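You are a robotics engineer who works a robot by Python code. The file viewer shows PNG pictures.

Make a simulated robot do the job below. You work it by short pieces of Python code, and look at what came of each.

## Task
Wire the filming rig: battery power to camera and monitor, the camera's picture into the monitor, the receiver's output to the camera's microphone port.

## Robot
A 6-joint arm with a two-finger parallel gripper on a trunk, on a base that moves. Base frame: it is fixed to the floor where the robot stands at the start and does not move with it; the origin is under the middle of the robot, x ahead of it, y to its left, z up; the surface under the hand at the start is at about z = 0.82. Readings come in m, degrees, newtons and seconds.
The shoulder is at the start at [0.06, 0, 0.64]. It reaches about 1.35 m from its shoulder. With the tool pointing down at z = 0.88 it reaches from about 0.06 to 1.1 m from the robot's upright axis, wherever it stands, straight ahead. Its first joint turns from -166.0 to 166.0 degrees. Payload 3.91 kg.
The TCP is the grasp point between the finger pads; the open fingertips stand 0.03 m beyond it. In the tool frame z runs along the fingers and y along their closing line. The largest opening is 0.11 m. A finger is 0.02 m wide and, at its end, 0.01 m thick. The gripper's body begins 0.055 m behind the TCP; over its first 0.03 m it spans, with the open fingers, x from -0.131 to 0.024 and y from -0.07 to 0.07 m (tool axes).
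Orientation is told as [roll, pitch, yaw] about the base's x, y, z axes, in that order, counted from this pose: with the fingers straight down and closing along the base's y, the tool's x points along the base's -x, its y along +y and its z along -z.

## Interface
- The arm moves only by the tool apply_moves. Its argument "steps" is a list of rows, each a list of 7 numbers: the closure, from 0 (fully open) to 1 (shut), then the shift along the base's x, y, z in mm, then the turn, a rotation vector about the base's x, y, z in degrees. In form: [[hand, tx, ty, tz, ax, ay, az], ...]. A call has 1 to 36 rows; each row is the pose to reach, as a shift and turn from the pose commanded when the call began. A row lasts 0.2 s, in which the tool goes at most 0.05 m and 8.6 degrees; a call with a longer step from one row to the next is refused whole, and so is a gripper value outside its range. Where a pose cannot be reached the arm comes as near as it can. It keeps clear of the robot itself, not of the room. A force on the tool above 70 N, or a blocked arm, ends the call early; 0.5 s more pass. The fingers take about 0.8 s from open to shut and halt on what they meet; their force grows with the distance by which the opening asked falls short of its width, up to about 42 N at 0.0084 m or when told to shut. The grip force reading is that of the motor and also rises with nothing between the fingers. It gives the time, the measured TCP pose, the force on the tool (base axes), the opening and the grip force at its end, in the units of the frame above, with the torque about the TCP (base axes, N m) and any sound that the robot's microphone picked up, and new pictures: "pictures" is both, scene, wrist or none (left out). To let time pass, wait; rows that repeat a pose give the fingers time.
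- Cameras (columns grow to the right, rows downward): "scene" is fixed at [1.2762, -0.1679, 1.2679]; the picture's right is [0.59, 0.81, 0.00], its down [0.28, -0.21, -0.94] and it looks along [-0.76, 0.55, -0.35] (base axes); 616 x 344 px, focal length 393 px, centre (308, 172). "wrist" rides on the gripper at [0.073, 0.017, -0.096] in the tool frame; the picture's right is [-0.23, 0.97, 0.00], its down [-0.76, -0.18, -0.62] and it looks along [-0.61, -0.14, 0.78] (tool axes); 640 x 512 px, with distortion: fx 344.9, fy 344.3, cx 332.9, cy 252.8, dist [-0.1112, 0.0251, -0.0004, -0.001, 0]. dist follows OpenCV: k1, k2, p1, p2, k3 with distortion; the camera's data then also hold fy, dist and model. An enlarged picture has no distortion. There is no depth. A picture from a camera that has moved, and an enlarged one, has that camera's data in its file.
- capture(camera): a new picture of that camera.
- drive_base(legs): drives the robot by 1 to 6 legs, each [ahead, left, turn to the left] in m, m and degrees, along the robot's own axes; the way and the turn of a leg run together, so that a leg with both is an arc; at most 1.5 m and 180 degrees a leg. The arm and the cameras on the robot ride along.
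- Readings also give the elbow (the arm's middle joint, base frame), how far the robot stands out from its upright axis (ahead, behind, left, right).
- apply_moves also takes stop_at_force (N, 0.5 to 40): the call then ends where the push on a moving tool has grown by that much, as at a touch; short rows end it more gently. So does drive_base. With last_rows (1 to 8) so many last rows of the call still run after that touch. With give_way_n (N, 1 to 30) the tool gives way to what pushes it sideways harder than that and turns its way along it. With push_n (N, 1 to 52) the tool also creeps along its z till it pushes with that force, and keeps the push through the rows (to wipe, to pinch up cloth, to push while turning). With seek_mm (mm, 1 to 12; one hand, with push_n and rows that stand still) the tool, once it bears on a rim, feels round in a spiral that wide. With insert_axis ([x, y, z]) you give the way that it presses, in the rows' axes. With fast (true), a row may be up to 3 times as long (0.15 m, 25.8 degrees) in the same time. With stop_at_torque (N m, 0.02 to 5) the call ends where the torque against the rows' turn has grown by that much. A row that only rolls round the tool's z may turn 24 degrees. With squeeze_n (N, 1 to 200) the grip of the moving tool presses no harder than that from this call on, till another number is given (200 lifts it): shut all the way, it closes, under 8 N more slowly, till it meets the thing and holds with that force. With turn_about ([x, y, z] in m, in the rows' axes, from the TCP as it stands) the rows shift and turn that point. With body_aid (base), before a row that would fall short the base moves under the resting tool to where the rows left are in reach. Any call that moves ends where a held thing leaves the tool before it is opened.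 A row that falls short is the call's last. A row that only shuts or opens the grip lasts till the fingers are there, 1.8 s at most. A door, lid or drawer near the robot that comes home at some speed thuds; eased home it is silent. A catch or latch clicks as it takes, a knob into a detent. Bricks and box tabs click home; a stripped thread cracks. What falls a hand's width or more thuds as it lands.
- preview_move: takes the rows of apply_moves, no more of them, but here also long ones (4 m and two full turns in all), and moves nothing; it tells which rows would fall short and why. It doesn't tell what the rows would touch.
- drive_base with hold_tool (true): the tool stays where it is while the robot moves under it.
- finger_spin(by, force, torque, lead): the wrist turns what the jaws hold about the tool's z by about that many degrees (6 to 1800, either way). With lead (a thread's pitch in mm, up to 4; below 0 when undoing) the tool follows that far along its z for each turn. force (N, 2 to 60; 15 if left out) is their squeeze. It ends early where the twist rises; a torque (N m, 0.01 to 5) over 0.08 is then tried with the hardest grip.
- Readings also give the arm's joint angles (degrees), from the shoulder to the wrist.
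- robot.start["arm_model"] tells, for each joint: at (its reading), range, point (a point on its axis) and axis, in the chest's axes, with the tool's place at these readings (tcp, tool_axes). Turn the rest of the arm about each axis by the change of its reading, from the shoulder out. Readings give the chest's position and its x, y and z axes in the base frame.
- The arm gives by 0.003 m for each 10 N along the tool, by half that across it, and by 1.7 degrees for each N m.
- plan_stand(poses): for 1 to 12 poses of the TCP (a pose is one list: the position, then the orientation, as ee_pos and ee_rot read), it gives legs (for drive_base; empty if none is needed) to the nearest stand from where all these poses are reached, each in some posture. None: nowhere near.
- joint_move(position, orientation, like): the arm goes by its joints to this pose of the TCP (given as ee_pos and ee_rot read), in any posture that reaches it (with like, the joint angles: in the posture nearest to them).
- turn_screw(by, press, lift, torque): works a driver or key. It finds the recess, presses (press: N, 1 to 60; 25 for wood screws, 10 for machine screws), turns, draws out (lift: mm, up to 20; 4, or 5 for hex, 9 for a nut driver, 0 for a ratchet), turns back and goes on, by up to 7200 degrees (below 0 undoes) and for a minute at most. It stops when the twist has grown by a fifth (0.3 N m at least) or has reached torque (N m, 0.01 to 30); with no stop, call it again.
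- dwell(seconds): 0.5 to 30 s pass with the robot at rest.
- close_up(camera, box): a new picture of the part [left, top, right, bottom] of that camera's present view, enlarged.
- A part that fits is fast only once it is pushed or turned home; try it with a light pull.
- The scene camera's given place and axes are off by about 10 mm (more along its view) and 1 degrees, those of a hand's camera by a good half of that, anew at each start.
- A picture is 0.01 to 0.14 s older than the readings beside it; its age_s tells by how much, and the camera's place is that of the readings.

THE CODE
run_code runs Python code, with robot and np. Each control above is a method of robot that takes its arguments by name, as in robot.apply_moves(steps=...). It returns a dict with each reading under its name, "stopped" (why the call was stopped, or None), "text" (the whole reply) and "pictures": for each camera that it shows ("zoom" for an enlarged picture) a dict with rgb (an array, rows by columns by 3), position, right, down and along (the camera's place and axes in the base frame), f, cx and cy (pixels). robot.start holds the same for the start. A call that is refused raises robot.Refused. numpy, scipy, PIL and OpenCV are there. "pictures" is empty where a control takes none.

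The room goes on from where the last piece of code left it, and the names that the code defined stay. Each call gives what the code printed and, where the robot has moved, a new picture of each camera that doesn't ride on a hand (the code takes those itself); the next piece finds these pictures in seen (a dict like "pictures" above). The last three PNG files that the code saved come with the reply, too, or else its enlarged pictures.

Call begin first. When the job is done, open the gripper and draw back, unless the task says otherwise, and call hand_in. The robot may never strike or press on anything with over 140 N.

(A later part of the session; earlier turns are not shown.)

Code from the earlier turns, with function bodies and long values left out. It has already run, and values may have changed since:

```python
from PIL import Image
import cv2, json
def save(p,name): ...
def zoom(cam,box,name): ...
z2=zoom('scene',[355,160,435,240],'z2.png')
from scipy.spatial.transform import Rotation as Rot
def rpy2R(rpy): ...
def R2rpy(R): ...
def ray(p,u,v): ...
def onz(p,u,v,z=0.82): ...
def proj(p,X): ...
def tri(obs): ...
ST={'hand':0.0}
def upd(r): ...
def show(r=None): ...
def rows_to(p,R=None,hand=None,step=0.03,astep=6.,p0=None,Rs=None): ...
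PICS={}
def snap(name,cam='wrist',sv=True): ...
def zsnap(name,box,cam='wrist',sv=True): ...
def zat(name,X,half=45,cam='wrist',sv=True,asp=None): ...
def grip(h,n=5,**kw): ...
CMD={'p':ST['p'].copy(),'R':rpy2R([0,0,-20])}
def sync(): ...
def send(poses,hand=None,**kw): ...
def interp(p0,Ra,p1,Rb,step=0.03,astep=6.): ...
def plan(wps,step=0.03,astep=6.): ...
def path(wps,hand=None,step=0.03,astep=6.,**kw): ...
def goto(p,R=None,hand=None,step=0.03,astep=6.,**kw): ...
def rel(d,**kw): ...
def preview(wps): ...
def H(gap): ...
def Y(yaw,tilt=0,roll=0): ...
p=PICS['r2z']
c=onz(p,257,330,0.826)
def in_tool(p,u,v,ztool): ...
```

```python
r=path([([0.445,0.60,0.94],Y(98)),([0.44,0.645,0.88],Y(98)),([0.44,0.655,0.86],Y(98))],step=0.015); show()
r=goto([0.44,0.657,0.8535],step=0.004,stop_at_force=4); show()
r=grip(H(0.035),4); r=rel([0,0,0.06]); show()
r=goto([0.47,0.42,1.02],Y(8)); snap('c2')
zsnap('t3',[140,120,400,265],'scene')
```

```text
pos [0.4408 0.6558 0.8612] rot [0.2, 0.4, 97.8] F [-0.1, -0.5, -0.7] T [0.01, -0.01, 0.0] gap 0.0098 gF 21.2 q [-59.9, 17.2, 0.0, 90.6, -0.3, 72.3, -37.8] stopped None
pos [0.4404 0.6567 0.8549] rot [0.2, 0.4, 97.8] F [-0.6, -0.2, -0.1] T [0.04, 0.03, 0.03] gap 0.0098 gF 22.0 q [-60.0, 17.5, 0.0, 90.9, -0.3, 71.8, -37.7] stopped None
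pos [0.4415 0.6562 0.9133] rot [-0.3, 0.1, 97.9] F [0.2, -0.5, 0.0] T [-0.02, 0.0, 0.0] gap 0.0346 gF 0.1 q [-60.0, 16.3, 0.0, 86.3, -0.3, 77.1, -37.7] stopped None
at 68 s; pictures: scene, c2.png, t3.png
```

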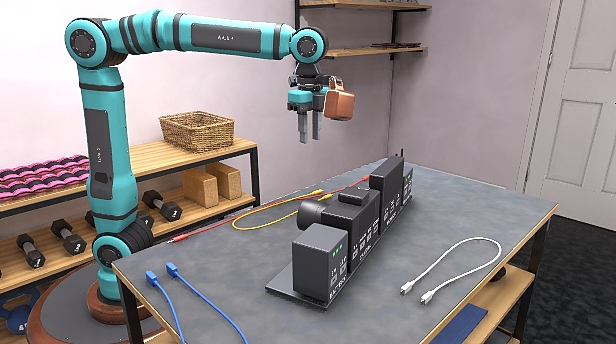

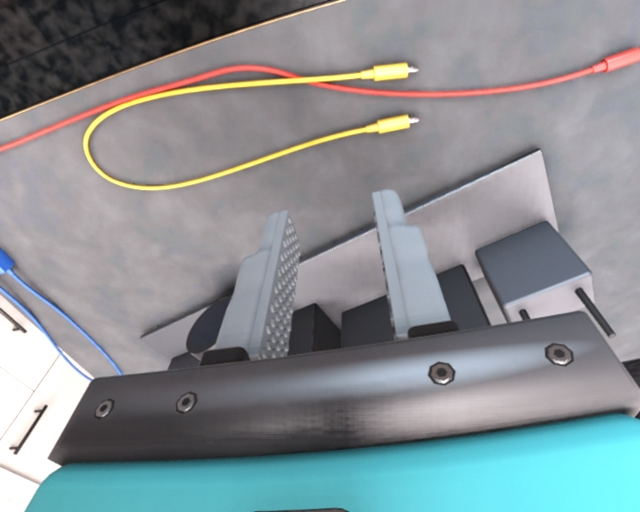

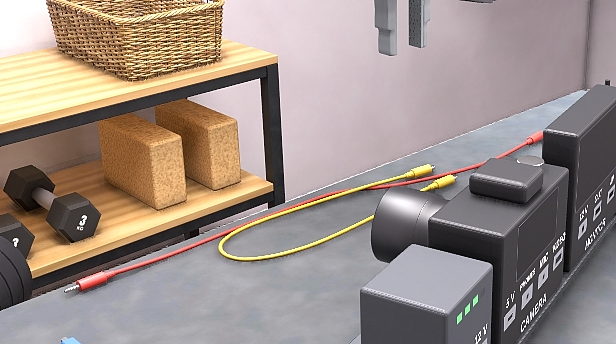

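```python
r=path([([0.35,0.50,1.2],Y(60,10)),([0.10,0.60,1.25],Y(90,10))],hand=0.0,step=0.045,astep=8); show(); p=snap('m1')
def gridimg(p,name,z=0.,xs=np.arange(-1.5,3.01,0.5),ys=np.arange(-1.5,3.01,0.5)):
    im=np.ascontiguousarray(p['rgb']).copy()
    for x in xs:
        for y in ys:
            X=np.array([x,y,z]); d=X-p['position']
            if d@p['along']>0.55*np.linalg.norm(d):
                u,v=proj(p,X)[0]
                cv2.circle(im,(int(u),int(v)),2,(0,255,0),-1); cv2.putText(im,f'{x:.1f},{y:.1f}',(int(u)+3,int(v)),0,0.33,(255,255,0),1)
    Image.fromarray(im).save(name)
gridimg(p,'m1.png')
r=goto([0.10,0.60,1.25],Y(140,5),astep=8); p=snap('m2'); gridimg(p,'m2.png')
```

```text
pos [0.1019 0.6003 1.2515] rot [-0.1, -9.5, 90.0] F [-0.1, 0.9, -0.2] T [0.0, 0.01, 0.01] gap 0.1099 gF 0.0 q [-86.0, 1.6, 0.0, 69.1, 0.5, 99.7, -3.9] stopped None
at 73 s; pictures: scene, m1.png, m2.png
```

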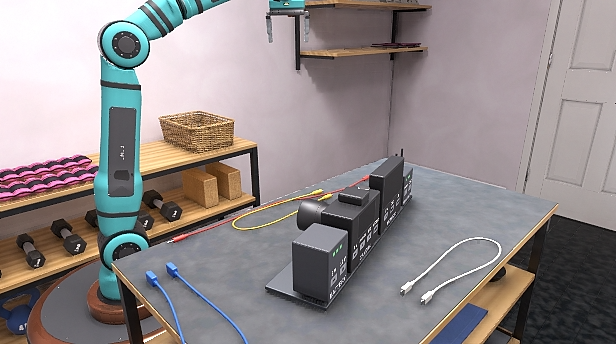

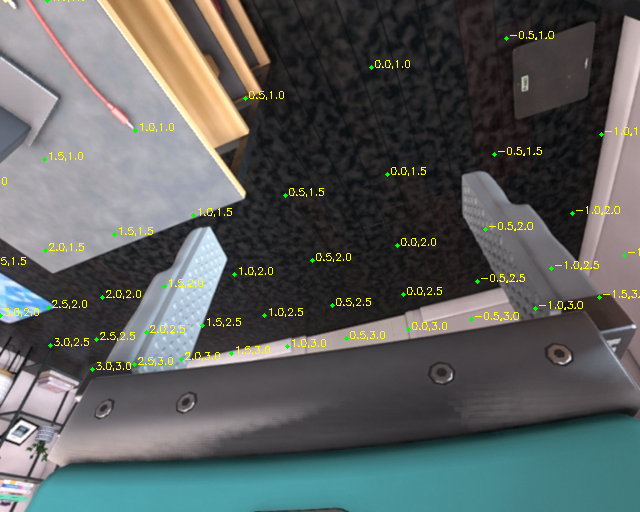

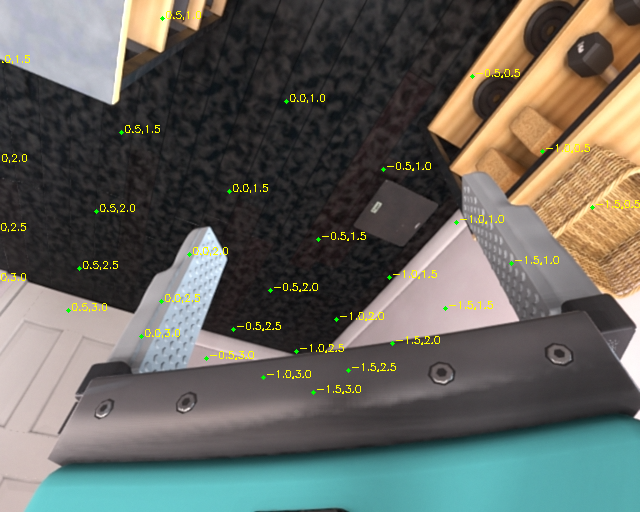

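```python
r=path([([0.35,0.35,1.2],Y(60,0)),([0.48,0.0,1.2],Y(8,0))],step=0.045,astep=8)
def drive(legs,**kw):
    r=upd(robot.drive_base(legs=legs,**kw)); sync(); print('base',r['robot x, y, heading'],r['stopped']); return r
r=drive([[-0.04,0.45,0]]); show()
r=goto([0.485,0.18,0.92],Y(8),hand=H(0.04)); show()
snap('y2'); zat('y2z',[0.485,0.18,0.822],80)
```

```text
base [-0.0376, 0.4495, 0.2] None
pos [0.4417 0.4494 1.2016] rot [-0.3, 0.4, 8.5] F [-0.9, -0.1, 0.3] T [0.01, 0.0, 0.02] gap 0.1099 gF 0.1 q [0.0, -14.0, 0.0, 89.5, -0.3, 104.7, -8.3] stopped None
pos [0.4826 0.1784 0.9188] rot [0.1, -0.1, 8.1] F [0.1, -0.3, -0.6] T [0.02, 0.01, 0.01] gap 0.042 gF 0.0 q [30.5, -4.9, 0.0, 110.9, 0.1, 73.7, -38.5] stopped None
at 84 s; pictures: scene, y2.png, y2z.png
```

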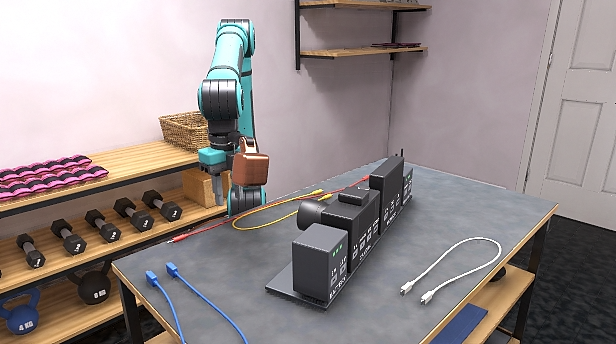

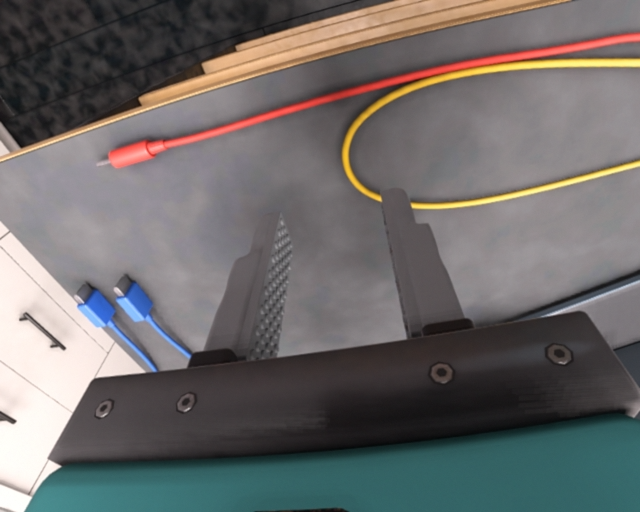

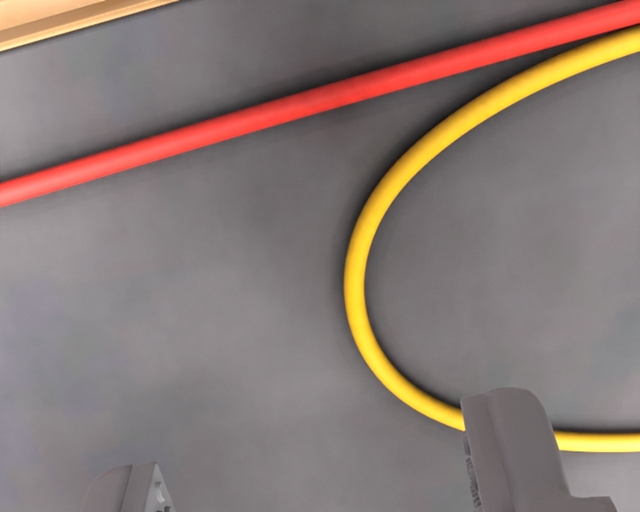

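```python
p=PICS['y2z']
corr=lambda X,p: X+0.009*p['ee'][1][:,0]
pts=[corr(onz(p,*uv,0.822),p) for uv in [(410,162),(375,207),(358,255),(356,310),(375,360),(420,400)]]
print(np.array(pts))
c=pts[2]; d=pts[3]-pts[1]; yaw=np.degrees(np.arctan2(d[1],d[0])); print(c,yaw)
r=goto([c[0],c[1],0.865],Y(yaw),hand=H(0.025))
r=goto([c[0],c[1],0.845],step=0.002,stop_at_force=3); show()
r=rel([0,0,0.0007]); 
r=grip(1.0,6,squeeze_n=15); show()
r=rel([0.0,0.02,0.06],step=0.015); show()
snap('y3')
```

```text
[[0.4591 0.1963 0.822 ]
 [0.4665 0.1897 0.822 ]
 [0.4751 0.186  0.822 ]
 [0.486  0.1849 0.822 ]
 [0.4969 0.188  0.822 ]
 [0.5067 0.1968 0.822 ]]
[0.4751 0.186  0.822 ] -13.679149325702124
STOP: stopped in row 9: the force on the tool changed by as much as was asked; the commanded pose now lies on the row's line, as far along as the tool got
pos [0.4738 0.1845 0.8499] rot [0.3, 0.0, -13.7] F [-0.2, 0.1, 1.6] T [0.0, 0.02, -0.01] gap 0.0247 gF 0.0 q [30.5, -4.1, 0.0, 117.8, 0.3, 66.3, -16.9] stopped stopped in row 9: the force on the tool changed by as much as was asked; the commanded pose now lies on the row's line, as far along as the tool got
pos [0.4734 0.1856 0.85  ] rot [0.4, -0.1, -13.6] F [0.3, 0.7, 0.8] T [0.01, -0.01, -0.01] gap 0.0033 gF 17.4 q [30.5, -4.1, 0.0, 117.8, 0.4, 66.4, -16.9] stopped None
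pos [0.4743 0.2046 0.911 ] rot [0.4, -0.1, -13.5] F [0.4, 0.2, -0.5] T [0.0, -0.01, -0.01] gap 0.0033 gF 17.3 q [28.6, -6.7, 0.0, 113.7, 0.4, 73.0, -15.0] stopped None
at 93 s; pictures: scene, y3.png
```

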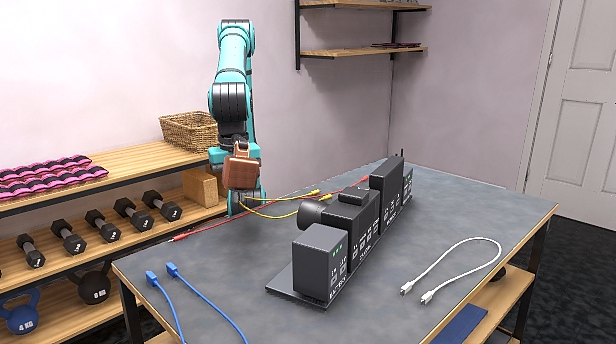

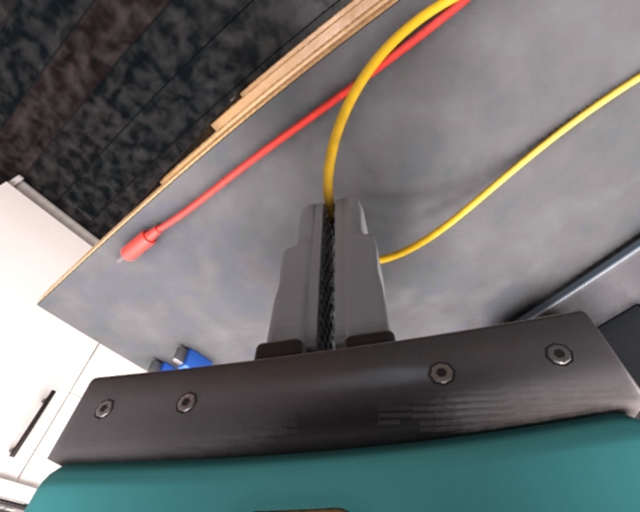

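```python
r=path([([0.48,0.26,1.0],Y(-5)),([0.48,0.36,1.10],Y(0)),([0.48,0.44,1.19],Y(0)),([0.48,0.46,1.24],Y(0))],step=0.015); show()
zsnap('t4',[180,20,460,230],'scene')
snap('y4')
```

```text
pos [0.4787 0.4594 1.24  ] rot [0.1, 0.0, -0.1] F [0.8, -0.5, 0.3] T [0.0, -0.01, 0.01] gap 0.0033 gF 16.9 q [-1.1, -9.2, 0.0, 81.1, 0.1, 107.9, 1.4] stopped None
at 99 s; pictures: scene, t4.png, y4.png
```

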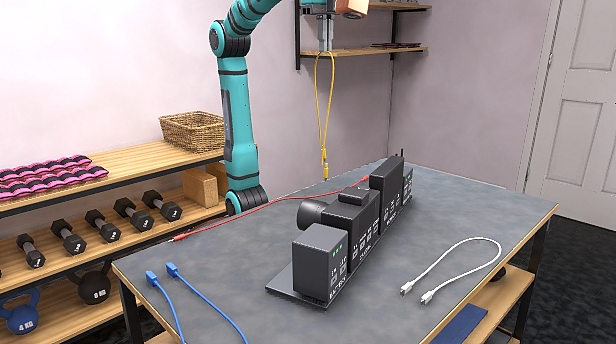

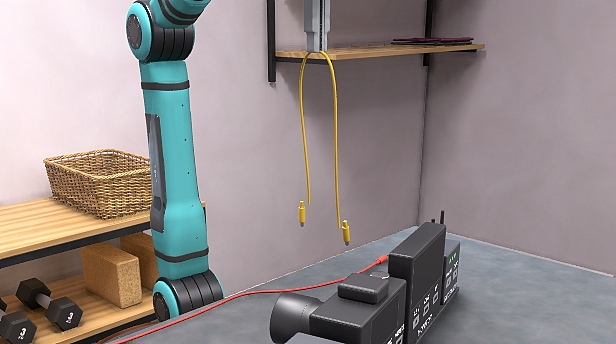

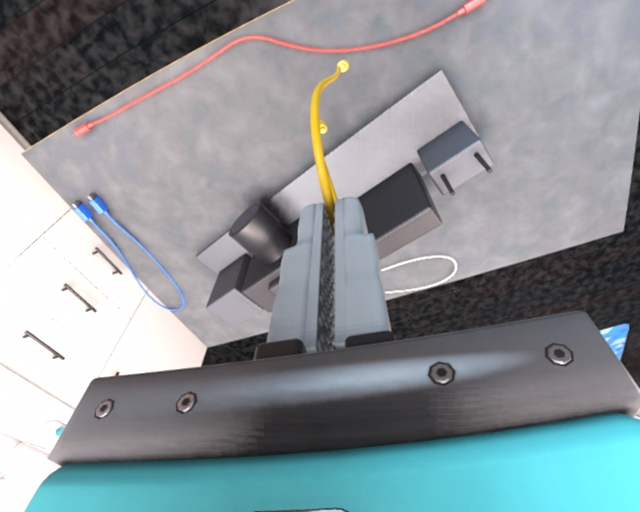

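```python
r=path([([0.46,0.62,1.24],Y(45)),([0.47,0.77,1.22],Y(98))],step=0.012,astep=4); 
r=upd(robot.dwell(seconds=3)); show()
r=path([([0.48,0.772,1.18],None),([0.53,0.78,1.15],None),([0.68,0.805,1.01],None)],step=0.012); show()
zsnap('t5',[330,60,570,220],'scene')
r=path([([0.79,0.822,0.89],None),([0.815,0.826,0.858],None)],step=0.012); show()
zsnap('t6',[330,100,570,240],'scene')
```

```text
pos [0.4684 0.771  1.222 ] rot [0.4, 0.0, 97.9] F [0.9, 0.0, -0.2] T [-0.01, 0.01, 0.0] gap 0.0033 gF 16.8 q [-35.5, -1.0, 0.0, 75.1, 0.1, 106.0, -62.2] stopped None
pos [0.6781 0.804  1.009 ] rot [0.4, 0.0, 97.8] F [-0.4, 0.3, 0.0] T [0.0, 0.01, 0.01] gap 0.0033 gF 17.0 q [-28.2, 14.8, 0.0, 78.2, 0.1, 87.0, -69.5] stopped None
pos [0.8122 0.8238 0.8582] rot [0.4, 0.1, 98.0] F [-0.5, -0.5, -0.4] T [0.01, 0.0, -0.01] gap 0.0033 gF 17.2 q [-25.2, 29.1, 0.0, 72.7, 0.1, 78.2, -72.5] stopped None
at 122 s; pictures: scene, t5.png, t6.png
```

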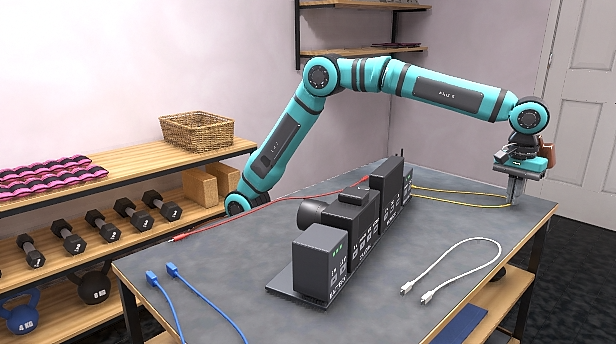

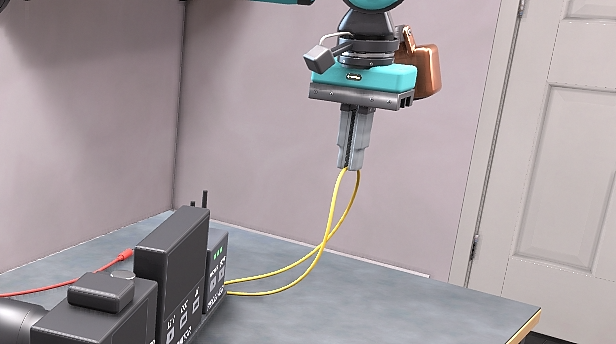

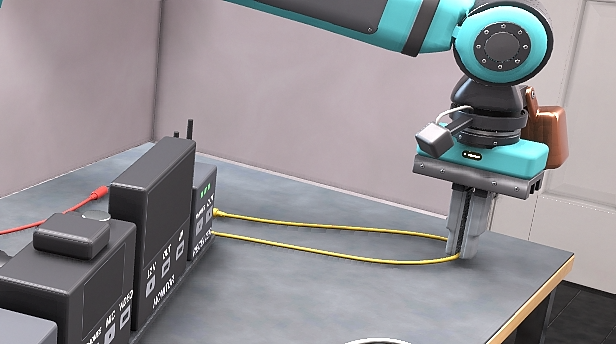

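```python
r=goto([0.817,0.826,0.854],step=0.003,stop_at_force=4)
r=grip(H(0.03),4); r=rel([0,0,0.08])
r=path([([0.62,0.78,1.05],Y(60))],hand=0.0); snap('y5')
r=path([([0.45,0.45,1.2],Y(0))],step=0.04)
def leg_to(x,y,hd):
    bx,by,bh=ST['r']['robot x, y, heading']; c,s=np.cos(np.radians(bh)),np.sin(np.radians(bh))
    dx,dy=x-bx,y-by
    return [float(c*dx+s*dy),float(-s*dx+c*dy),float((hd-bh+180)%360-180)]
r=drive([leg_to(-0.09,0.9,0)])
r=drive([leg_to(-0.10,1.45,0)])
r=drive([leg_to(0.6,1.55,0)])
r=drive([[0,0,-90]]); show()
p=snap('m3'); gridimg(p,'m3.png')
```

```text
base [-0.0914, 0.9039, 0.2] None
base [-0.1002, 1.4451, 0.1] None
base [0.5974, 1.5491, 0.0] None
base [0.5986, 1.5449, -89.7] None
pos [0.5993 1.0596 1.2008] rot [0.0, -0.1, -89.9] F [0.7, -0.1, -0.4] T [-0.04, 0.02, 0.0] gap 0.1099 gF 0.1 q [0.2, -13.4, 0.0, 89.2, 0.1, 104.1, 0.2] stopped None
at 144 s; pictures: scene, y5.png, m3.png
```

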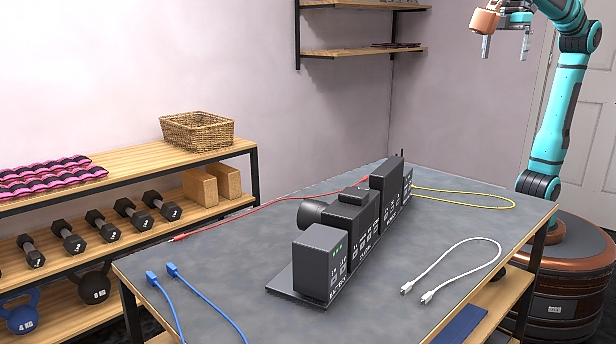

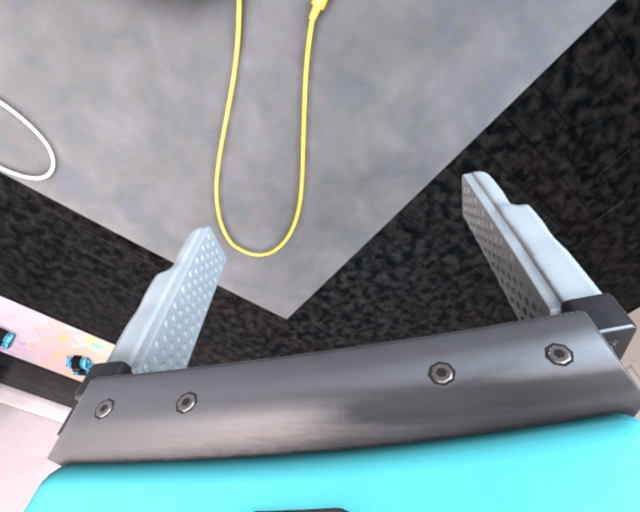

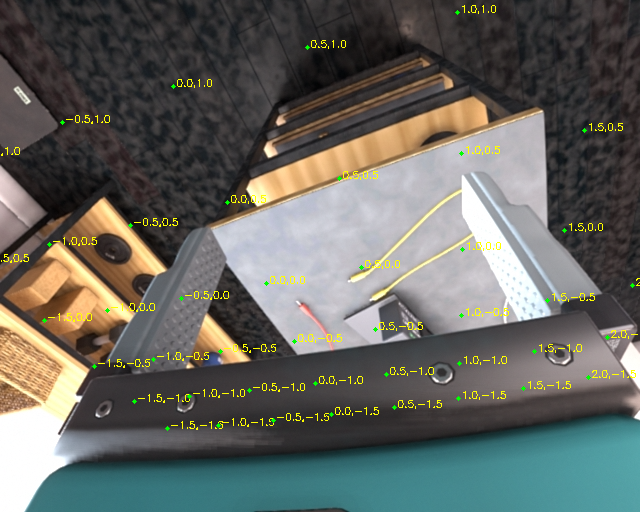

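```python
r=drive([leg_to(1.38,1.5,-90)])
r=drive([[0,0,-66]])
r=drive([leg_to(1.40,0.9,-156)])
r=drive([leg_to(1.385,0.64,-156)]); show()
YAW=204.
def U(yaw): return np.array([np.cos(np.radians(yaw)),np.sin(np.radians(yaw)),0.])
P0=np.array([0.77,0.40,0.86]); n=-U(YAW)
r=goto(P0+n*0.16+[0,0,0.12],Y(YAW,35)); show()
snap('p1')
```

```text
base [1.3795, 1.5026, -89.3] None
base [1.378, 1.5045, -156.4] None
base [1.4071, 0.9019, -155.6] None
base [1.3824, 0.6411, -156.2] None
pos [0.9339 0.4478 1.201 ] rot [0.0, -0.2, -156.3] F [0.7, -0.1, 0.2] T [-0.03, 0.01, 0.01] gap 0.1099 gF 0.0 q [0.1, -13.5, 0.0, 89.2, 0.0, 104.1, 0.2] stopped None
pos [0.9154 0.4644 0.9795] rot [-0.2, -34.9, -155.9] F [0.2, 0.5, 0.5] T [0.05, -0.01, 0.0] gap 0.1099 gF 0.1 q [4.1, -26.9, 0.0, 126.1, 3.0, 46.0, -5.5] stopped None
at 159 s; pictures: scene, p1.png
```

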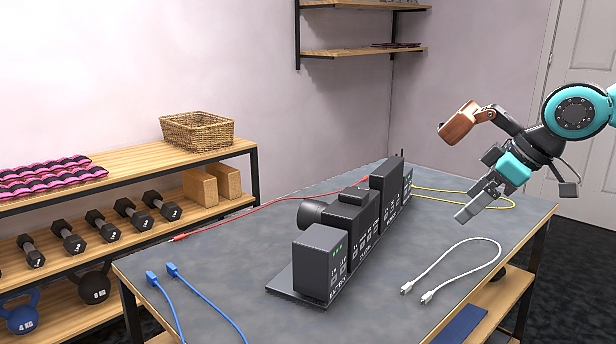

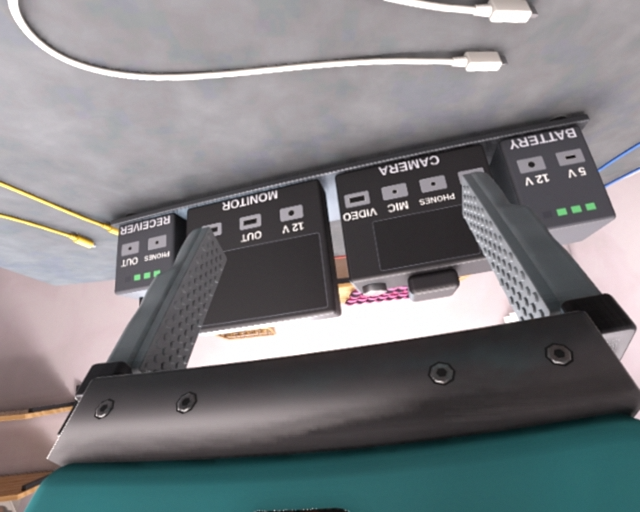

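```python
p1=PICS['p1']; s1=PICS['s1']; s2=PICS['s2']
print(tri([(p1,570,157),(s1,255,216)]),tri([(p1,530,165),(s1,333,122)]),tri([(p1,433,184),(s2,289,211)]),tri([(p1,394,191),(s2,342,147)]),tri([(p1,357,199),(s2,392,87)]))
print(tri([(p1,291,213),(z2,269,243)]),tri([(p1,250,222),(z2,296,210)]),tri([(p1,157,243),(z2,355,138)]),tri([(p1,130,248),(z2,372,118)]))
zsnap('g3',[420,85,616,235],'scene')
zsnap('p1a',[330,100,620,260]); zsnap('p1b',[100,160,340,310])
```

```text
(array([0.8366, 0.2053, 0.8635]), [np.float64(10.54), np.float64(10.54)]) (array([0.8212, 0.2397, 0.8637]), [np.float64(10.9), np.float64(10.9)]) (array([0.7855, 0.3236, 0.866 ]), [np.float64(10.17), np.float64(10.17)]) (array([0.7712, 0.357 , 0.8662]), [np.float64(9.77), np.float64(9.77)]) (array([0.758 , 0.3894, 0.8676]), [np.float64(9.63), np.float64(9.63)])
(array([0.733 , 0.448 , 0.8693]), [np.float64(9.25), np.float64(9.25)]) (array([0.7175, 0.4862, 0.8711]), [np.float64(8.82), np.float64(8.82)]) (array([0.6797, 0.5794, 0.8755]), [np.float64(7.75), np.float64(7.75)]) (array([0.6676, 0.6091, 0.876 ]), [np.float64(6.94), np.float64(6.94)])
at 159 s; pictures: g3.png, p1a.png, p1b.png
```

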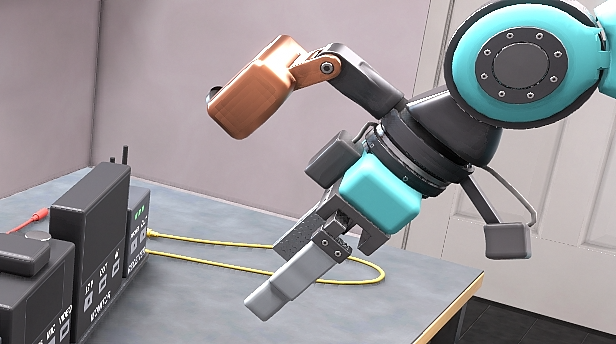

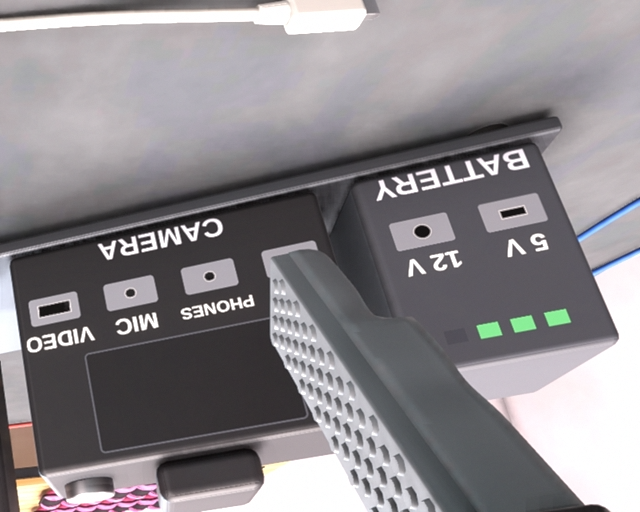

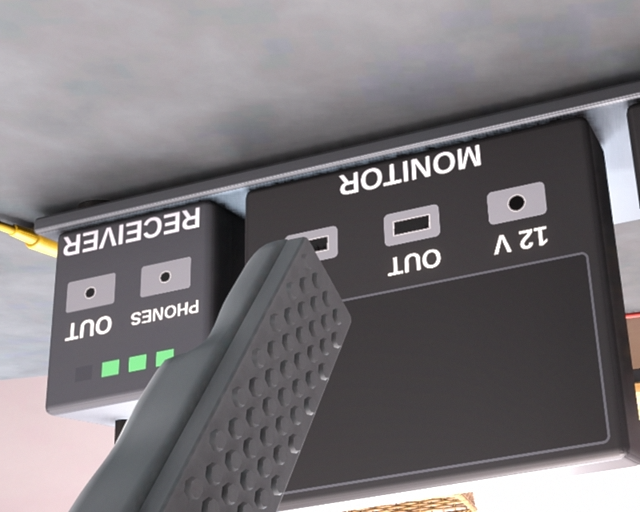

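```python
g3=PICS['g3']
def in_tool_y(p,u,v,y):
    o,d=ray(p,u,v); P,R=p['ee']; o=R.T@(o-P); d=R.T@d; return o+d*(y-o[1])/d[1]
print('tool y',ST['R'][:,1])
for n,uv,y in [('tipA',(244,303),0.065),('tipB',(265,321),0.065),('or1',(206,108),0.035),('or2',(240,140),0.035),('or3',(295,92),0.035),('or4',(258,60),0.035),('cam1',(486,258),0.03),('cam2',(530,258),0.03),('cam3',(530,226),0.03),('rail1',(368,259),0.07),('rail2',(331,215),0.07),('teal',(395,232),0.065),('teal2',(421,205),0.065),('side1',(305,170),0.02),('side2',(328,188),0.02),('wrist',(553,130),0.05),('wristc',(527,63),0.05)]:
    print(n,in_tool_y(g3,*uv,y))
```

```text
tool y [ 0.4065 -0.9136 -0.0029]
tipA [0.0051 0.065  0.0278]
tipB [0.025  0.065  0.0273]
or1 [-0.116   0.035  -0.0573]
or2 [-0.0813  0.035  -0.0556]
or3 [-0.0777  0.035  -0.1082]
or4 [-0.1123  0.035  -0.1088]
cam1 [ 0.0938  0.03   -0.1033]
cam2 [ 0.1108  0.03   -0.1218]
cam3 [ 0.0941  0.03   -0.1377]
rail1 [ 0.0361  0.07   -0.062 ]
rail2 [-0.0024  0.07   -0.0685]
teal [ 0.0346  0.065  -0.0867]
teal2 [ 0.0317  0.065  -0.1116]
side1 [-0.0314  0.02   -0.0655]
side2 [-0.0105  0.02   -0.0664]
wrist [ 0.0503  0.05   -0.1945]
wristc [ 0.0093  0.05   -0.2149]
at 159 s; pictures: none, as the robot has not moved
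```

```python
from scipy import ndimage as ndi
from scipy.optimize import least_squares
NAMES=['B5','B12','C5','CPH','CMIC','CVID','M12','MOUT','MIN','RPH','ROUT']
# rough ports from wrist ray and a plane through the triangulated guesses
A=np.array([0.8366,0.2053,0.8635]);B=np.array([0.6676,0.6091,0.876])
t=(B-A);t[2]=0;t/=np.linalg.norm(t); NRM=np.array([t[1],-t[0],0]); TAN=t; print('yaw',np.degrees(np.arctan2(-NRM[1],-NRM[0]))%360)
def onplane(p,u,v,X0,nn):
    o,d=ray(p,u,v); return o+d*((X0-o)@nn)/(d@nn)
PORT={k:onplane(p1,*uv,A,NRM) for k,uv in zip(NAMES,[(570,157),(530,165),(470,177),(433,184),(394,191),(357,199),(291,213),(250,222),(211,230),(157,243),(130,248)])}
for k in NAMES: print(k,PORT[k],round(1000*(PORT[k]-A)@TAN,1))
for nme,uv in dict(montop=(338,313),camtop=(340,283),battop=(607,212),rectop=(116,294)).items(): print(nme,onplane(p1,*uv,A,NRM),round(1000*(onplane(p1,*uv,A,NRM)-A)@TAN,1))
def box_pts(x,y,z,n=5):
    return np.array([[a,b,c] for a in np.linspace(*x,n) for b in np.linspace(*y,n) for c in np.linspace(*z,n)])
BODY=np.vstack([box_pts((-0.024,0.024),(-0.07,0.07),(-0.11,-0.055)),box_pts((-0.131,-0.09),(-0.037,0.037),(-0.11,-0.055)),box_pts((-0.05,-0.02),(-0.02,0.02),(-0.11,-0.06),3),
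   np.array([[x,y,z] for x,z in [(0.081,-0.098),(0.099,-0.119),(0.08,-0.137),(0.06,-0.112)] for y in (0.0,0.036)]),box_pts((-0.045,0.045),(-0.055,0.055),(-0.25,-0.16),3)])
RIG=[(-0.02,0.055,0.07,0.93),(0.07,0.21,0.08,0.96),(0.23,0.38,0.045,0.985),(0.385,0.46,0.05,0.93),(0.385,0.46,0.05,0.98)] # s0,s1,depth,top
def clear(p,R,gap=0.11,fingers=True):
    pts=BODY
    if fingers: pts=np.vstack([pts,box_pts((-0.01,0.01),(gap/2,gap/2+0.012),(-0.055,0.03),3),box_pts((-0.01,0.01),(-gap/2-0.012,-gap/2),(-0.055,0.03),3)])
    X=p+pts@R.T; s=(X-A)@TAN; d=-(X-A)@NRM; best=1
    for i,(s0,s1,dp,top) in enumerate(RIG):
        d0=0.015 if i==4 else 0
        e=np.stack([np.maximum(np.maximum(s0-s,s-s1),0),np.maximum(np.maximum(d0-d,d-dp),0),np.maximum(X[:,2]-top,0)],1)
        best=min(best,np.linalg.norm(e,axis=1).min())
    return round(best,4),round(X[:,2].min()-0.82,4)
def rectify(p,C,w=0.05,h=0.036,res=1e-4):
    a=np.arange(-w/2,w/2,res)+res/2;b=np.arange(-h/2,h/2,res)+res/2
    aa,bb=np.meshgrid(a,b); X=C+aa[...,None]*TAN-bb[...,None]*np.array([0,0,1.])
    uv=proj(p,X.reshape(-1,3)).reshape(len(b),len(a),2).astype(np.float32)
    return cv2.remap(np.ascontiguousarray(p['rgb']),uv[...,0],uv[...,1],cv2.INTER_LINEAR),X
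goto(P0+n*0.14+[0,0,0.06],Y(YAW,45)); print(clear(ST['p'],ST['R']))
q=zat('q1',PORT['CVID'],50); im,X=rectify(q,PORT['CVID']); Image.fromarray(im).save('q1r.png'); print(q['f'],q['cx'],q['cy'],q['right'],q['along'],PICS['_tmp']['right'],PICS['_tmp']['along'])
```

```text
yaw 202.7104813304383
B5 [0.8338 0.212  0.8743] 7.3
B12 [0.8193 0.2467 0.8754] 44.8
C5 [0.798  0.2976 0.8769] 100.0
CPH [0.785  0.3286 0.8773] 133.6
CMIC [0.7713 0.3613 0.8772] 169.1
CVID [0.7581 0.3928 0.8783] 203.3
M12 [0.7339 0.4507 0.8797] 266.0
MOUT [0.7182 0.4882 0.8808] 306.7
MIN [0.7025 0.5256 0.8811] 347.3
RPH [0.6793 0.581  0.8834] 407.3
ROUT [0.6669 0.6107 0.8828] 439.5
montop [0.7461 0.4215 0.978 ] 234.4
camtop [0.7481 0.4168 0.9529] 229.3
battop [0.8389 0.1997 0.931 ] -6.1
rectop [0.6614 0.624  0.929 ] 453.9
Traceback (most recent call last):
  File "code23", line 32, in <module>
    goto(P0+n*0.14+[0,0,0.06],Y(YAW,45)); print(clear(ST['p'],ST['R']))
            ~^~~~~
TypeError: can't multiply sequence by non-int of type 'float'
at 159 s; pictures: none, as the robot has not moved
```

```python
YAW=202.7
goto(P0+NRM*0.14+[0,0,0.06],Y(YAW,45)); print(clear(ST['p'],ST['R']))
q=zat('q1',PORT['CVID'],50); im,X=rectify(q,PORT['CVID']); Image.fromarray(im).save('q1r.png'); print(q['f'],q['cx'],q['cy'],q['right'],q['along'],PICS['_tmp']['right'],PICS['_tmp']['along'])
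```

```text
(np.float64(0.1188), np.float64(0.0708))
1741.2 193.2 419.0 [ 0.2285 -0.9597  0.1632] [-0.9596 -0.2504 -0.1286] [ 0.2285 -0.9597  0.1632] [-0.9596 -0.2504 -0.1286]
at 160 s; pictures: scene, q1.png, q1r.png
```

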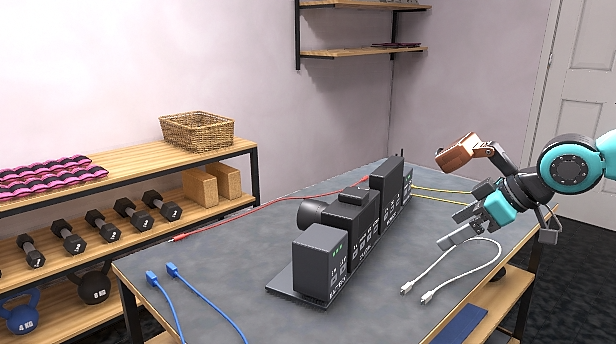

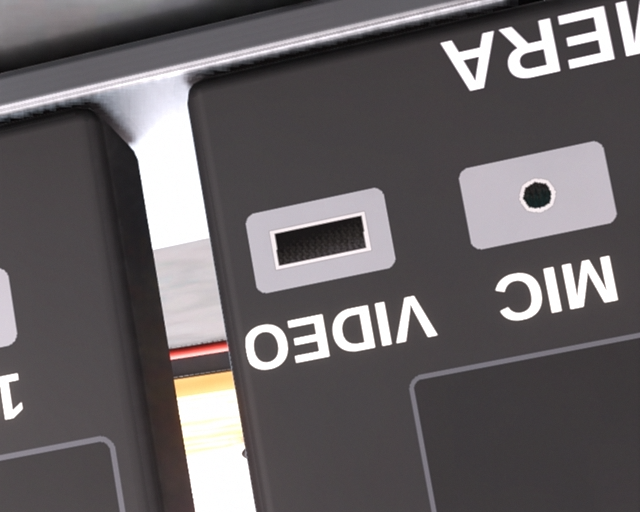

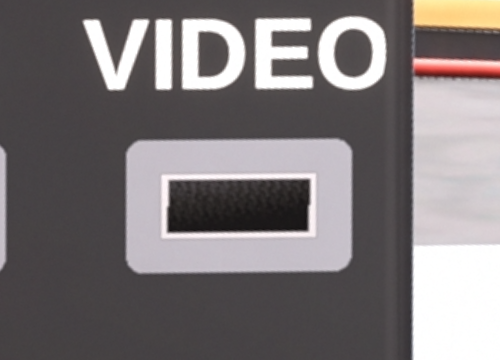

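```python
def detect(p,C,dbg=None):
    im,X=rectify(p,C,0.056,0.044,1e-4)
    g=cv2.GaussianBlur(im.astype(np.float32).mean(2),(0,0),1.0)
    best=None
    for th in (90,110,130,150,70):
        m=ndi.binary_fill_holes(g>th); m=ndi.binary_opening(m,np.ones((9,9))); lab,nl=ndi.label(m)
        for i in range(1,nl+1):
            yy,xx=np.nonzero(lab==i); a=len(yy)*0.01
            if not 220<a<380: continue
            if xx.min()==0 or yy.min()==0 or xx.max()==g.shape[1]-1 or yy.max()==g.shape[0]-1: continue
            (cx,cy),(w,h),ang=cv2.minAreaRect(np.stack([xx,yy],1).astype(np.float32))
            if a/(w*h*0.01)<0.95 or not 1.5<max(w,h)/min(w,h)<1.95: continue
            best=lab==i;break
        if best is not None: break
    if best is None: return None
    ring_in=best&~ndi.binary_erosion(best,iterations=16)&ndi.binary_erosion(best,iterations=6)
    ring_out=ndi.binary_dilation(best,iterations=14)&~ndi.binary_dilation(best,iterations=7)
    hi,lo=np.median(g[ring_in]),np.median(g[ring_out])
    w=np.clip((g-lo)/(hi-lo),0,1)*ndi.binary_dilation(best,iterations=6); w[ndi.binary_erosion(best,iterations=6)]=1
    w=np.clip((w-0.3)/0.4,0,1)
    Xc=(X*w[...,None]).sum((0,1))/w.sum()
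    return proj(p,Xc)[0],Xc,w.sum()*0.01
# nominal camera in tool frame
def cam_in_tool(p):
    P,R=p['ee']; return R.T@(p['position']-P), R.T@np.stack([p['right'],p['down'],p['along']],1)
print(cam_in_tool(q))
OBS=[];VIEWS=[]
def observe(names=None,maxn=5):
    base=snap('_tmp',sv=False); vi=len(VIEWS); VIEWS.append(dict(p=ST['p'].copy(),R=ST['R'].copy(),cp=CMD['p'].copy(),cR=CMD['R'].copy(),q=ST['r']['joint angles'],campos=base['position'].copy(),camR=np.stack([base['right'],base['down'],base['along']],1))); got=[]
    cand=[]
    for k in (names or NAMES):
        d=PORT[k]-base['position']; dist=np.linalg.norm(d)
        if d@base['along']<0.7*dist: continue
        uv=proj(base,PORT[k])[0]
        if 60<uv[0]<580 and 45<uv[1]<310: cand.append((abs(uv[0]-333),k,uv,dist))
    for _,k,uv,dist in sorted(cand,key=lambda c:c[0])[:maxn]:
        hf=max(43,0.027*345/dist); b=[max(0,uv[0]-hf*1.25),max(0,uv[1]-hf),min(640,uv[0]+hf*1.25),min(512,uv[1]+hf)]
        z=zsnap('_z',np.round(b),sv=False); dd=detect(z,PORT[k])
        if dd is None: continue
        (u,v),Xc,a=dd
        OBS.append((vi,k,(u-z['cx'])/z['f'],(v-z['cy'])/z['f'])); got.append((k,round(float(a))))
    return got
print(observe())
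rng=np.random.default_rng(0)
cal=[]
for k,dy,tl,ro,dist in [('CVID',0,45,0,0.07),('CVID',30,40,0,0.09),('CVID',-30,40,0,0.09),('CMIC',0,15,0,0.13),('C5',-20,50,0,0.08),('B12',0,45,0,0.07),('B12',25,25,0,0.11),('C5',0,40,25,0.09),('CVID',0,40,-25,0.09)]:
    R=Y(YAW+dy,tl)@Rot.from_euler('z',ro,degrees=True).as_matrix()
    tp=np.array([-0.02,0,0.03+dist]); pp=PORT[k]+NRM*0.0-R@np.array([-dist*0.75,0,0.02+dist*0.75]); 
    print(k,pp,clear(pp,R)); cal.append((pp,R))
```

```text
(array([ 0.0735,  0.0165, -0.0963]), array([[-0.227 , -0.7611, -0.6076],
       [ 0.9738, -0.1784, -0.1403],
       [-0.0016, -0.6237,  0.7818]]))
[('CVID', 297), ('M12', 285), ('CMIC', 303), ('MOUT', 279), ('CPH', 308)]
CVID [0.8397 0.4269 0.8924] (np.float64(0.0521), np.float64(0.0441))
CVID [0.8235 0.4787 0.9019] (np.float64(0.0367), np.float64(0.0525))
CVID [0.8652 0.3791 0.9019] (np.float64(0.0366), np.float64(0.0525))
CMIC [0.8863 0.4093 0.9654] (np.float64(0.0726), np.float64(0.1139))
C5 [0.8977 0.3023 0.8824] (np.float64(0.0433), np.float64(0.0354))
B12 [0.9008 0.2808 0.8896] (np.float64(0.0601), np.float64(0.0413))
B12 [0.8988 0.334  0.9335] (np.float64(0.059), np.float64(0.082))
C5 [0.9041 0.311  0.9046] (np.float64(0.0552), np.float64(0.0376))
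CVID [0.8422 0.4589 0.906 ] (np.float64(0.0552), np.float64(0.039))
at 160 s; pictures: 143_zoom.png, 144_zoom.png, 145_zoom.png
```

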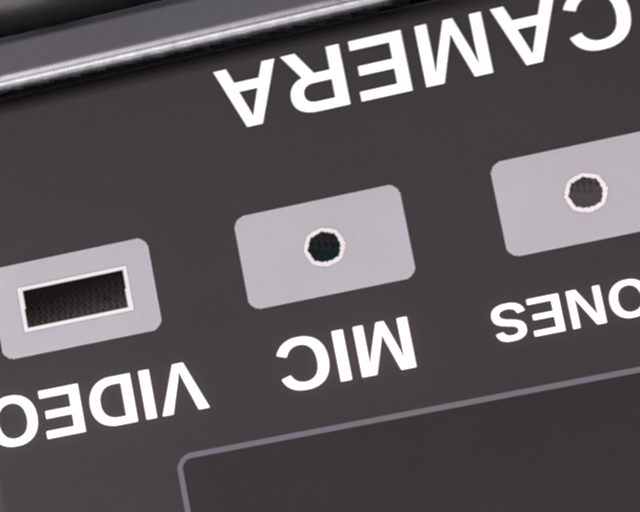

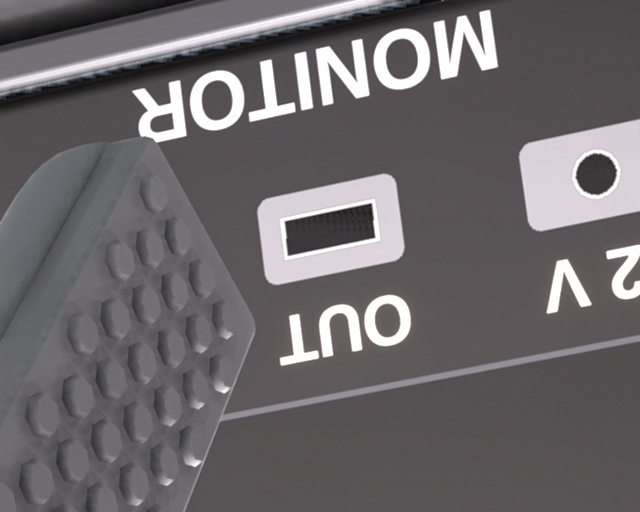

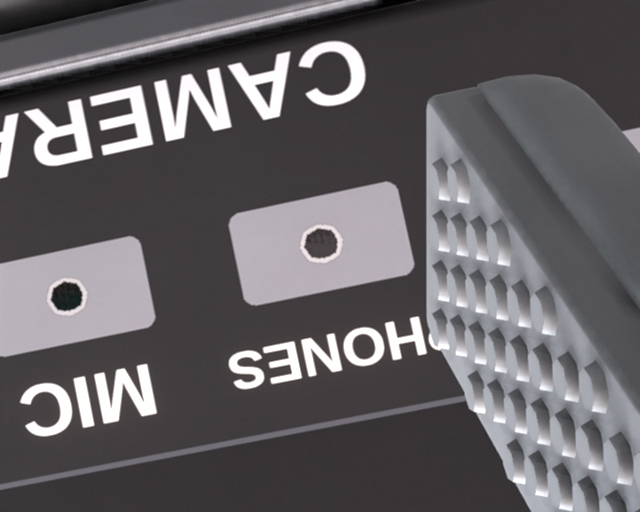

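```python
def dummy(): Image.fromarray(np.zeros((8,8,3),np.uint8)).save('none.png')
def safe(wps,minc=0.02,mint=0.02,gap=0.11,fingers=True):
    cl=np.array([clear(p,R,gap,fingers) for p,R in plan(wps,0.01,3)]).min(0); return cl[0]>=minc and cl[1]>=mint,cl
for k,dy,tl,ro,dist in [('M12',0,45,0,0.09),('MOUT',20,30,0,0.11),('MIN',0,45,0,0.09),('MIN',-30,45,0,0.11),('ROUT',0,45,0,0.08),('RPH',-15,20,0,0.13),('MOUT',0,55,0,0.13),('CVID',0,5,0,0.17),('CPH',35,35,-20,0.14),('CPH',-35,35,20,0.14)]:
    R=Y(YAW+dy,tl)@Rot.from_euler('z',ro,degrees=True).as_matrix()
    pp=PORT[k]-R@np.array([-dist*0.75,0,0.02+dist*0.75]); pp[2]=max(pp[2],0.89); cal.append((pp,R))
for pp,R in cal:
    ok,cl=safe([(pp,R)])
    if not ok: print('skip',cl); continue
    r=goto(pp,R,step=0.035,astep=7)
    print(np.round(1000*(ST['p']-CMD['p']),1),np.round(Rot.from_matrix(ST['R']@CMD['R'].T).as_rotvec(degrees=True),2),observe())
    if r['stopped']: break
dummy()
```

```text
[-1.6  0.4 -1.1] [-0.02 -0.33 -0.06] [('CVID', 286), ('M12', 273), ('CMIC', 293)]
[-0.3  0.1 -0.6] [ 0.14  0.18 -0.09] [('CVID', 293), ('CMIC', 300), ('M12', 279), ('CPH', 308)]
[ 0.1 -0.8  0.6] [-0.02  0.41 -0.04] [('CVID', 276), ('M12', 261), ('CMIC', 282), ('MOUT', 254), ('MIN', 246)]
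[ 0.1 -0.4 -0.6] [-0.23 -0.2   0.18] [('CVID', 281), ('CMIC', 286), ('CPH', 292), ('M12', 268), ('C5', 299)]
[0.4 1.1 0. ] [ 0.  -0.   0.2] [('CPH', 284), ('C5', 290), ('CMIC', 277), ('CVID', 271)]
[-0.8  0.4 -0.2] [-0.16 -0.17 -0.09] [('B12', 307), ('C5', 295), ('B5', 314)]
[-0.7  0.1 -0.8] [-0.  -0.   0.1] [('B12', 310), ('C5', 299), ('B5', 318), ('CPH', 292)]
[-0.8  0.6  0.3] [ 0.16 -0.16 -0.3 ] [('CPH', 290), ('C5', 296), ('CMIC', 284), ('B12', 308)]
[ 0.3 -0.7  0.2] [ 0.13 -0.22  0.04] [('CVID', 289), ('CMIC', 296), ('M12', 276), ('CPH', 303), ('MOUT', 265)]
[-0.4  0.8 -0.1] [ 0.1  -0.06 -0.07] [('M12', 280), ('MOUT', 273), ('MIN', 262), ('CVID', 293)]
[-1.7 -0.9 -0.2] [-0.12 -0.25 -0.25] [('MIN', 268), ('MOUT', 275), ('M12', 282)]
[-1.1  0.2  0.2] [-0.16 -0.17 -0.09] [('MIN', 272), ('RPH', 265), ('MOUT', 279)]
[-1.  -0.9  1.1] [-0.24 -0.17  0.01] [('MIN', 262), ('RPH', 254), ('ROUT', 249), ('MOUT', 269)]
[-0.1  0.9 -0.6] [-0.   0.  -0.1] [('ROUT', 268)]
[ 0.1 -0.8 -1.7] [ 0.01 -0.1  -0.2 ] [('ROUT', 255), ('RPH', 260), ('MIN', 269)]
[-0.9 -1.4 -0.9] [ 0.09 -0.07 -0.18] [('MOUT', 286), ('MIN', 280), ('M12', 293)]
[-0.3 -0.6  0.1] [ 0.41  0.06 -0.33] [('CVID', 281), ('M12', 269), ('CMIC', 287), ('MOUT', 262), ('CPH', 293)]
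[-1.5 -1.1  0.1] [ 0.2  -0.09  0.08] [('CMIC', 304), ('CPH', 312), ('CVID', 296), ('C5', 321), ('B12', 335)]
[ 0.2 -1.1  0.3] [ 0.05 -0.18 -0.23] [('CVID', 264), ('CMIC', 264), ('M12', 242), ('CPH', 278), ('C5', 286)]
at 195 s; pictures: scene, none.png
```

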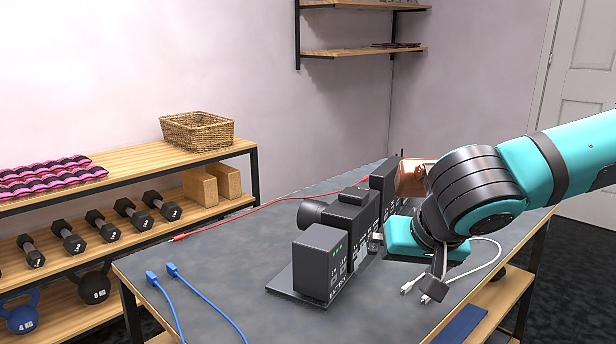

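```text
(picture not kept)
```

```python
CT=np.mean([v['R'].T@(v['campos']-v['p']) for v in VIEWS],0)
CR=Rot.from_matrix([v['R'].T@v['camR'] for v in VIEWS]).mean().as_matrix()
print(CT,CR)
def ortho(M): u,s,vt=np.linalg.svd(M); return u@vt
def ba(mode='meas',sp=None,sr=None,fitf=False,v0=0):
    nV=len(VIEWS); ob=[o for o in OBS if o[0]>=v0]
    vi=np.array([o[0] for o in ob]); ki=np.array([NAMES.index(o[1]) for o in ob]); xy=np.array([o[2:] for o in ob])
    if mode=='meas': PP=np.array([v['p'] for v in VIEWS]); RR=np.array([ortho(v['camR'])@CR.T for v in VIEWS])
    else: PP=np.array([v['cp'] for v in VIEWS]); RR=np.array([v['cR'] for v in VIEWS])
    def f(x):
        ct=CT+x[:3]; cr=CR@Rot.from_rotvec(x[3:6]).as_matrix(); X=x[7:40].reshape(-1,3)
        P_,R_=PP,RR; ex=[]
        if sp:
            d=x[40:].reshape(-1,6); P_=PP+d[:,:3]; R_=Rot.from_rotvec(d[:,3:]).as_matrix()@RR; ex=[(d[:,:3]/sp).ravel(),(d[:,3:]/sr).ravel()]
        Xt=np.einsum('nji,nj->ni',R_[vi],X[ki]-P_[vi]); Xc=(Xt-ct)@cr
        e=(Xc[:,:2]/Xc[:,2:]*(1+x[6])-xy)
        return np.concatenate([e.ravel()/(3e-4 if sp else 3e-3),[x[6]/(0.01 if fitf else 1e-6)]]+ex)
    x0=np.concatenate([np.zeros(7),np.array([PORT[k] for k in NAMES]).ravel(),np.zeros(6*nV if sp else 0)])
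    s=least_squares(f,x0,x_scale=1e-3,loss='soft_l1',f_scale=2); r=s.fun[:2*len(ob)]*(3e-4 if sp else 3e-3)
    cov=np.linalg.pinv(s.jac.T@s.jac)
    print(mode,'rms mrad',1000*r.std(),'dt',1000*s.x[:3],'dr',np.degrees(s.x[3:6]),'f',s.x[6],'sd',1000*np.sqrt(np.diag(cov)[:7]))
    if sp: d=s.x[40:].reshape(-1,6); print(' pose dev mm',1000*d[:,:3].std(0),'deg',np.degrees(d[:,3:].std(0)))
    return s.x
x=ba('meas');x=ba('cmd')
x=ba('cmd',0.0007,0.003,True)
x=ba('meas',0.0005,0.002,True)
x=ba('meas',0.0005,0.002,False)
print(x[7:40].reshape(-1,3))
```

```text
[ 0.0732  0.0169 -0.0957] [[-0.227  -0.7614 -0.6072]
 [ 0.9739 -0.1778 -0.1411]
 [-0.0005 -0.6234  0.7819]]
meas rms mrad 9.067684113676835 dt [ 4.868   3.1242 -3.5555] dr [ 0.7085 -0.4794 -0.1273] f 1.5328385794849905e-11 sd [1.0636 1.1421 1.1666 3.4652 3.7563 2.3095 0.001 ]
cmd rms mrad 9.299191158192805 dt [ 3.7653  1.3687 -6.622 ] dr [ 1.0208 -0.1652 -0.1166] f -3.215789767178224e-11 sd [1.0687 1.1955 1.15   3.5937 3.944  2.2466 0.001 ]
cmd rms mrad 4.223966351709546 dt [ 5.2022  2.935  -3.9435] dr [ 0.6696 -0.6235 -0.0121] f 0.002372842601470465 sd [1.327  0.9754 1.2553 2.6059 2.6027 2.0485 5.2759]
 pose dev mm [0.5163 8.6495 0.8218] deg [0.6997 0.1067 1.1553]
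meas rms mrad 4.699361447251313 dt [ 6.652   2.9445 -3.1337] dr [ 0.4117 -0.4464 -0.0353] f 0.0046318537078187255 sd [1.0646 0.7939 1.011  1.748  1.945  1.5325 4.6079]
 pose dev mm [0.4539 8.2915 0.8231] deg [0.1269 0.0668 1.0298]
meas rms mrad 4.704121364907785 dt [ 5.7884  2.6695 -2.4203] dr [ 0.4264 -0.4276 -0.038 ] f 2.2218847124723846e-10 sd [0.628  0.7388 0.7195 1.7311 1.9129 1.5285 0.001 ]
 pose dev mm [0.4601 8.3018 0.8227] deg [0.1272 0.0674 1.0338]
[[0.8336 0.2031 0.8665]
 [0.8179 0.2365 0.8665]
 [0.7942 0.2871 0.8665]
 [0.7785 0.3205 0.8665]
 [0.7631 0.3541 0.8666]
 [0.7473 0.3875 0.8666]
 [0.7192 0.4486 0.8667]
 [0.7004 0.4892 0.8667]
 [0.6815 0.5297 0.8667]
 [0.653  0.5914 0.8667]
 [0.6378 0.6246 0.8668]]
at 195 s; pictures: none, as the robot has not moved
```

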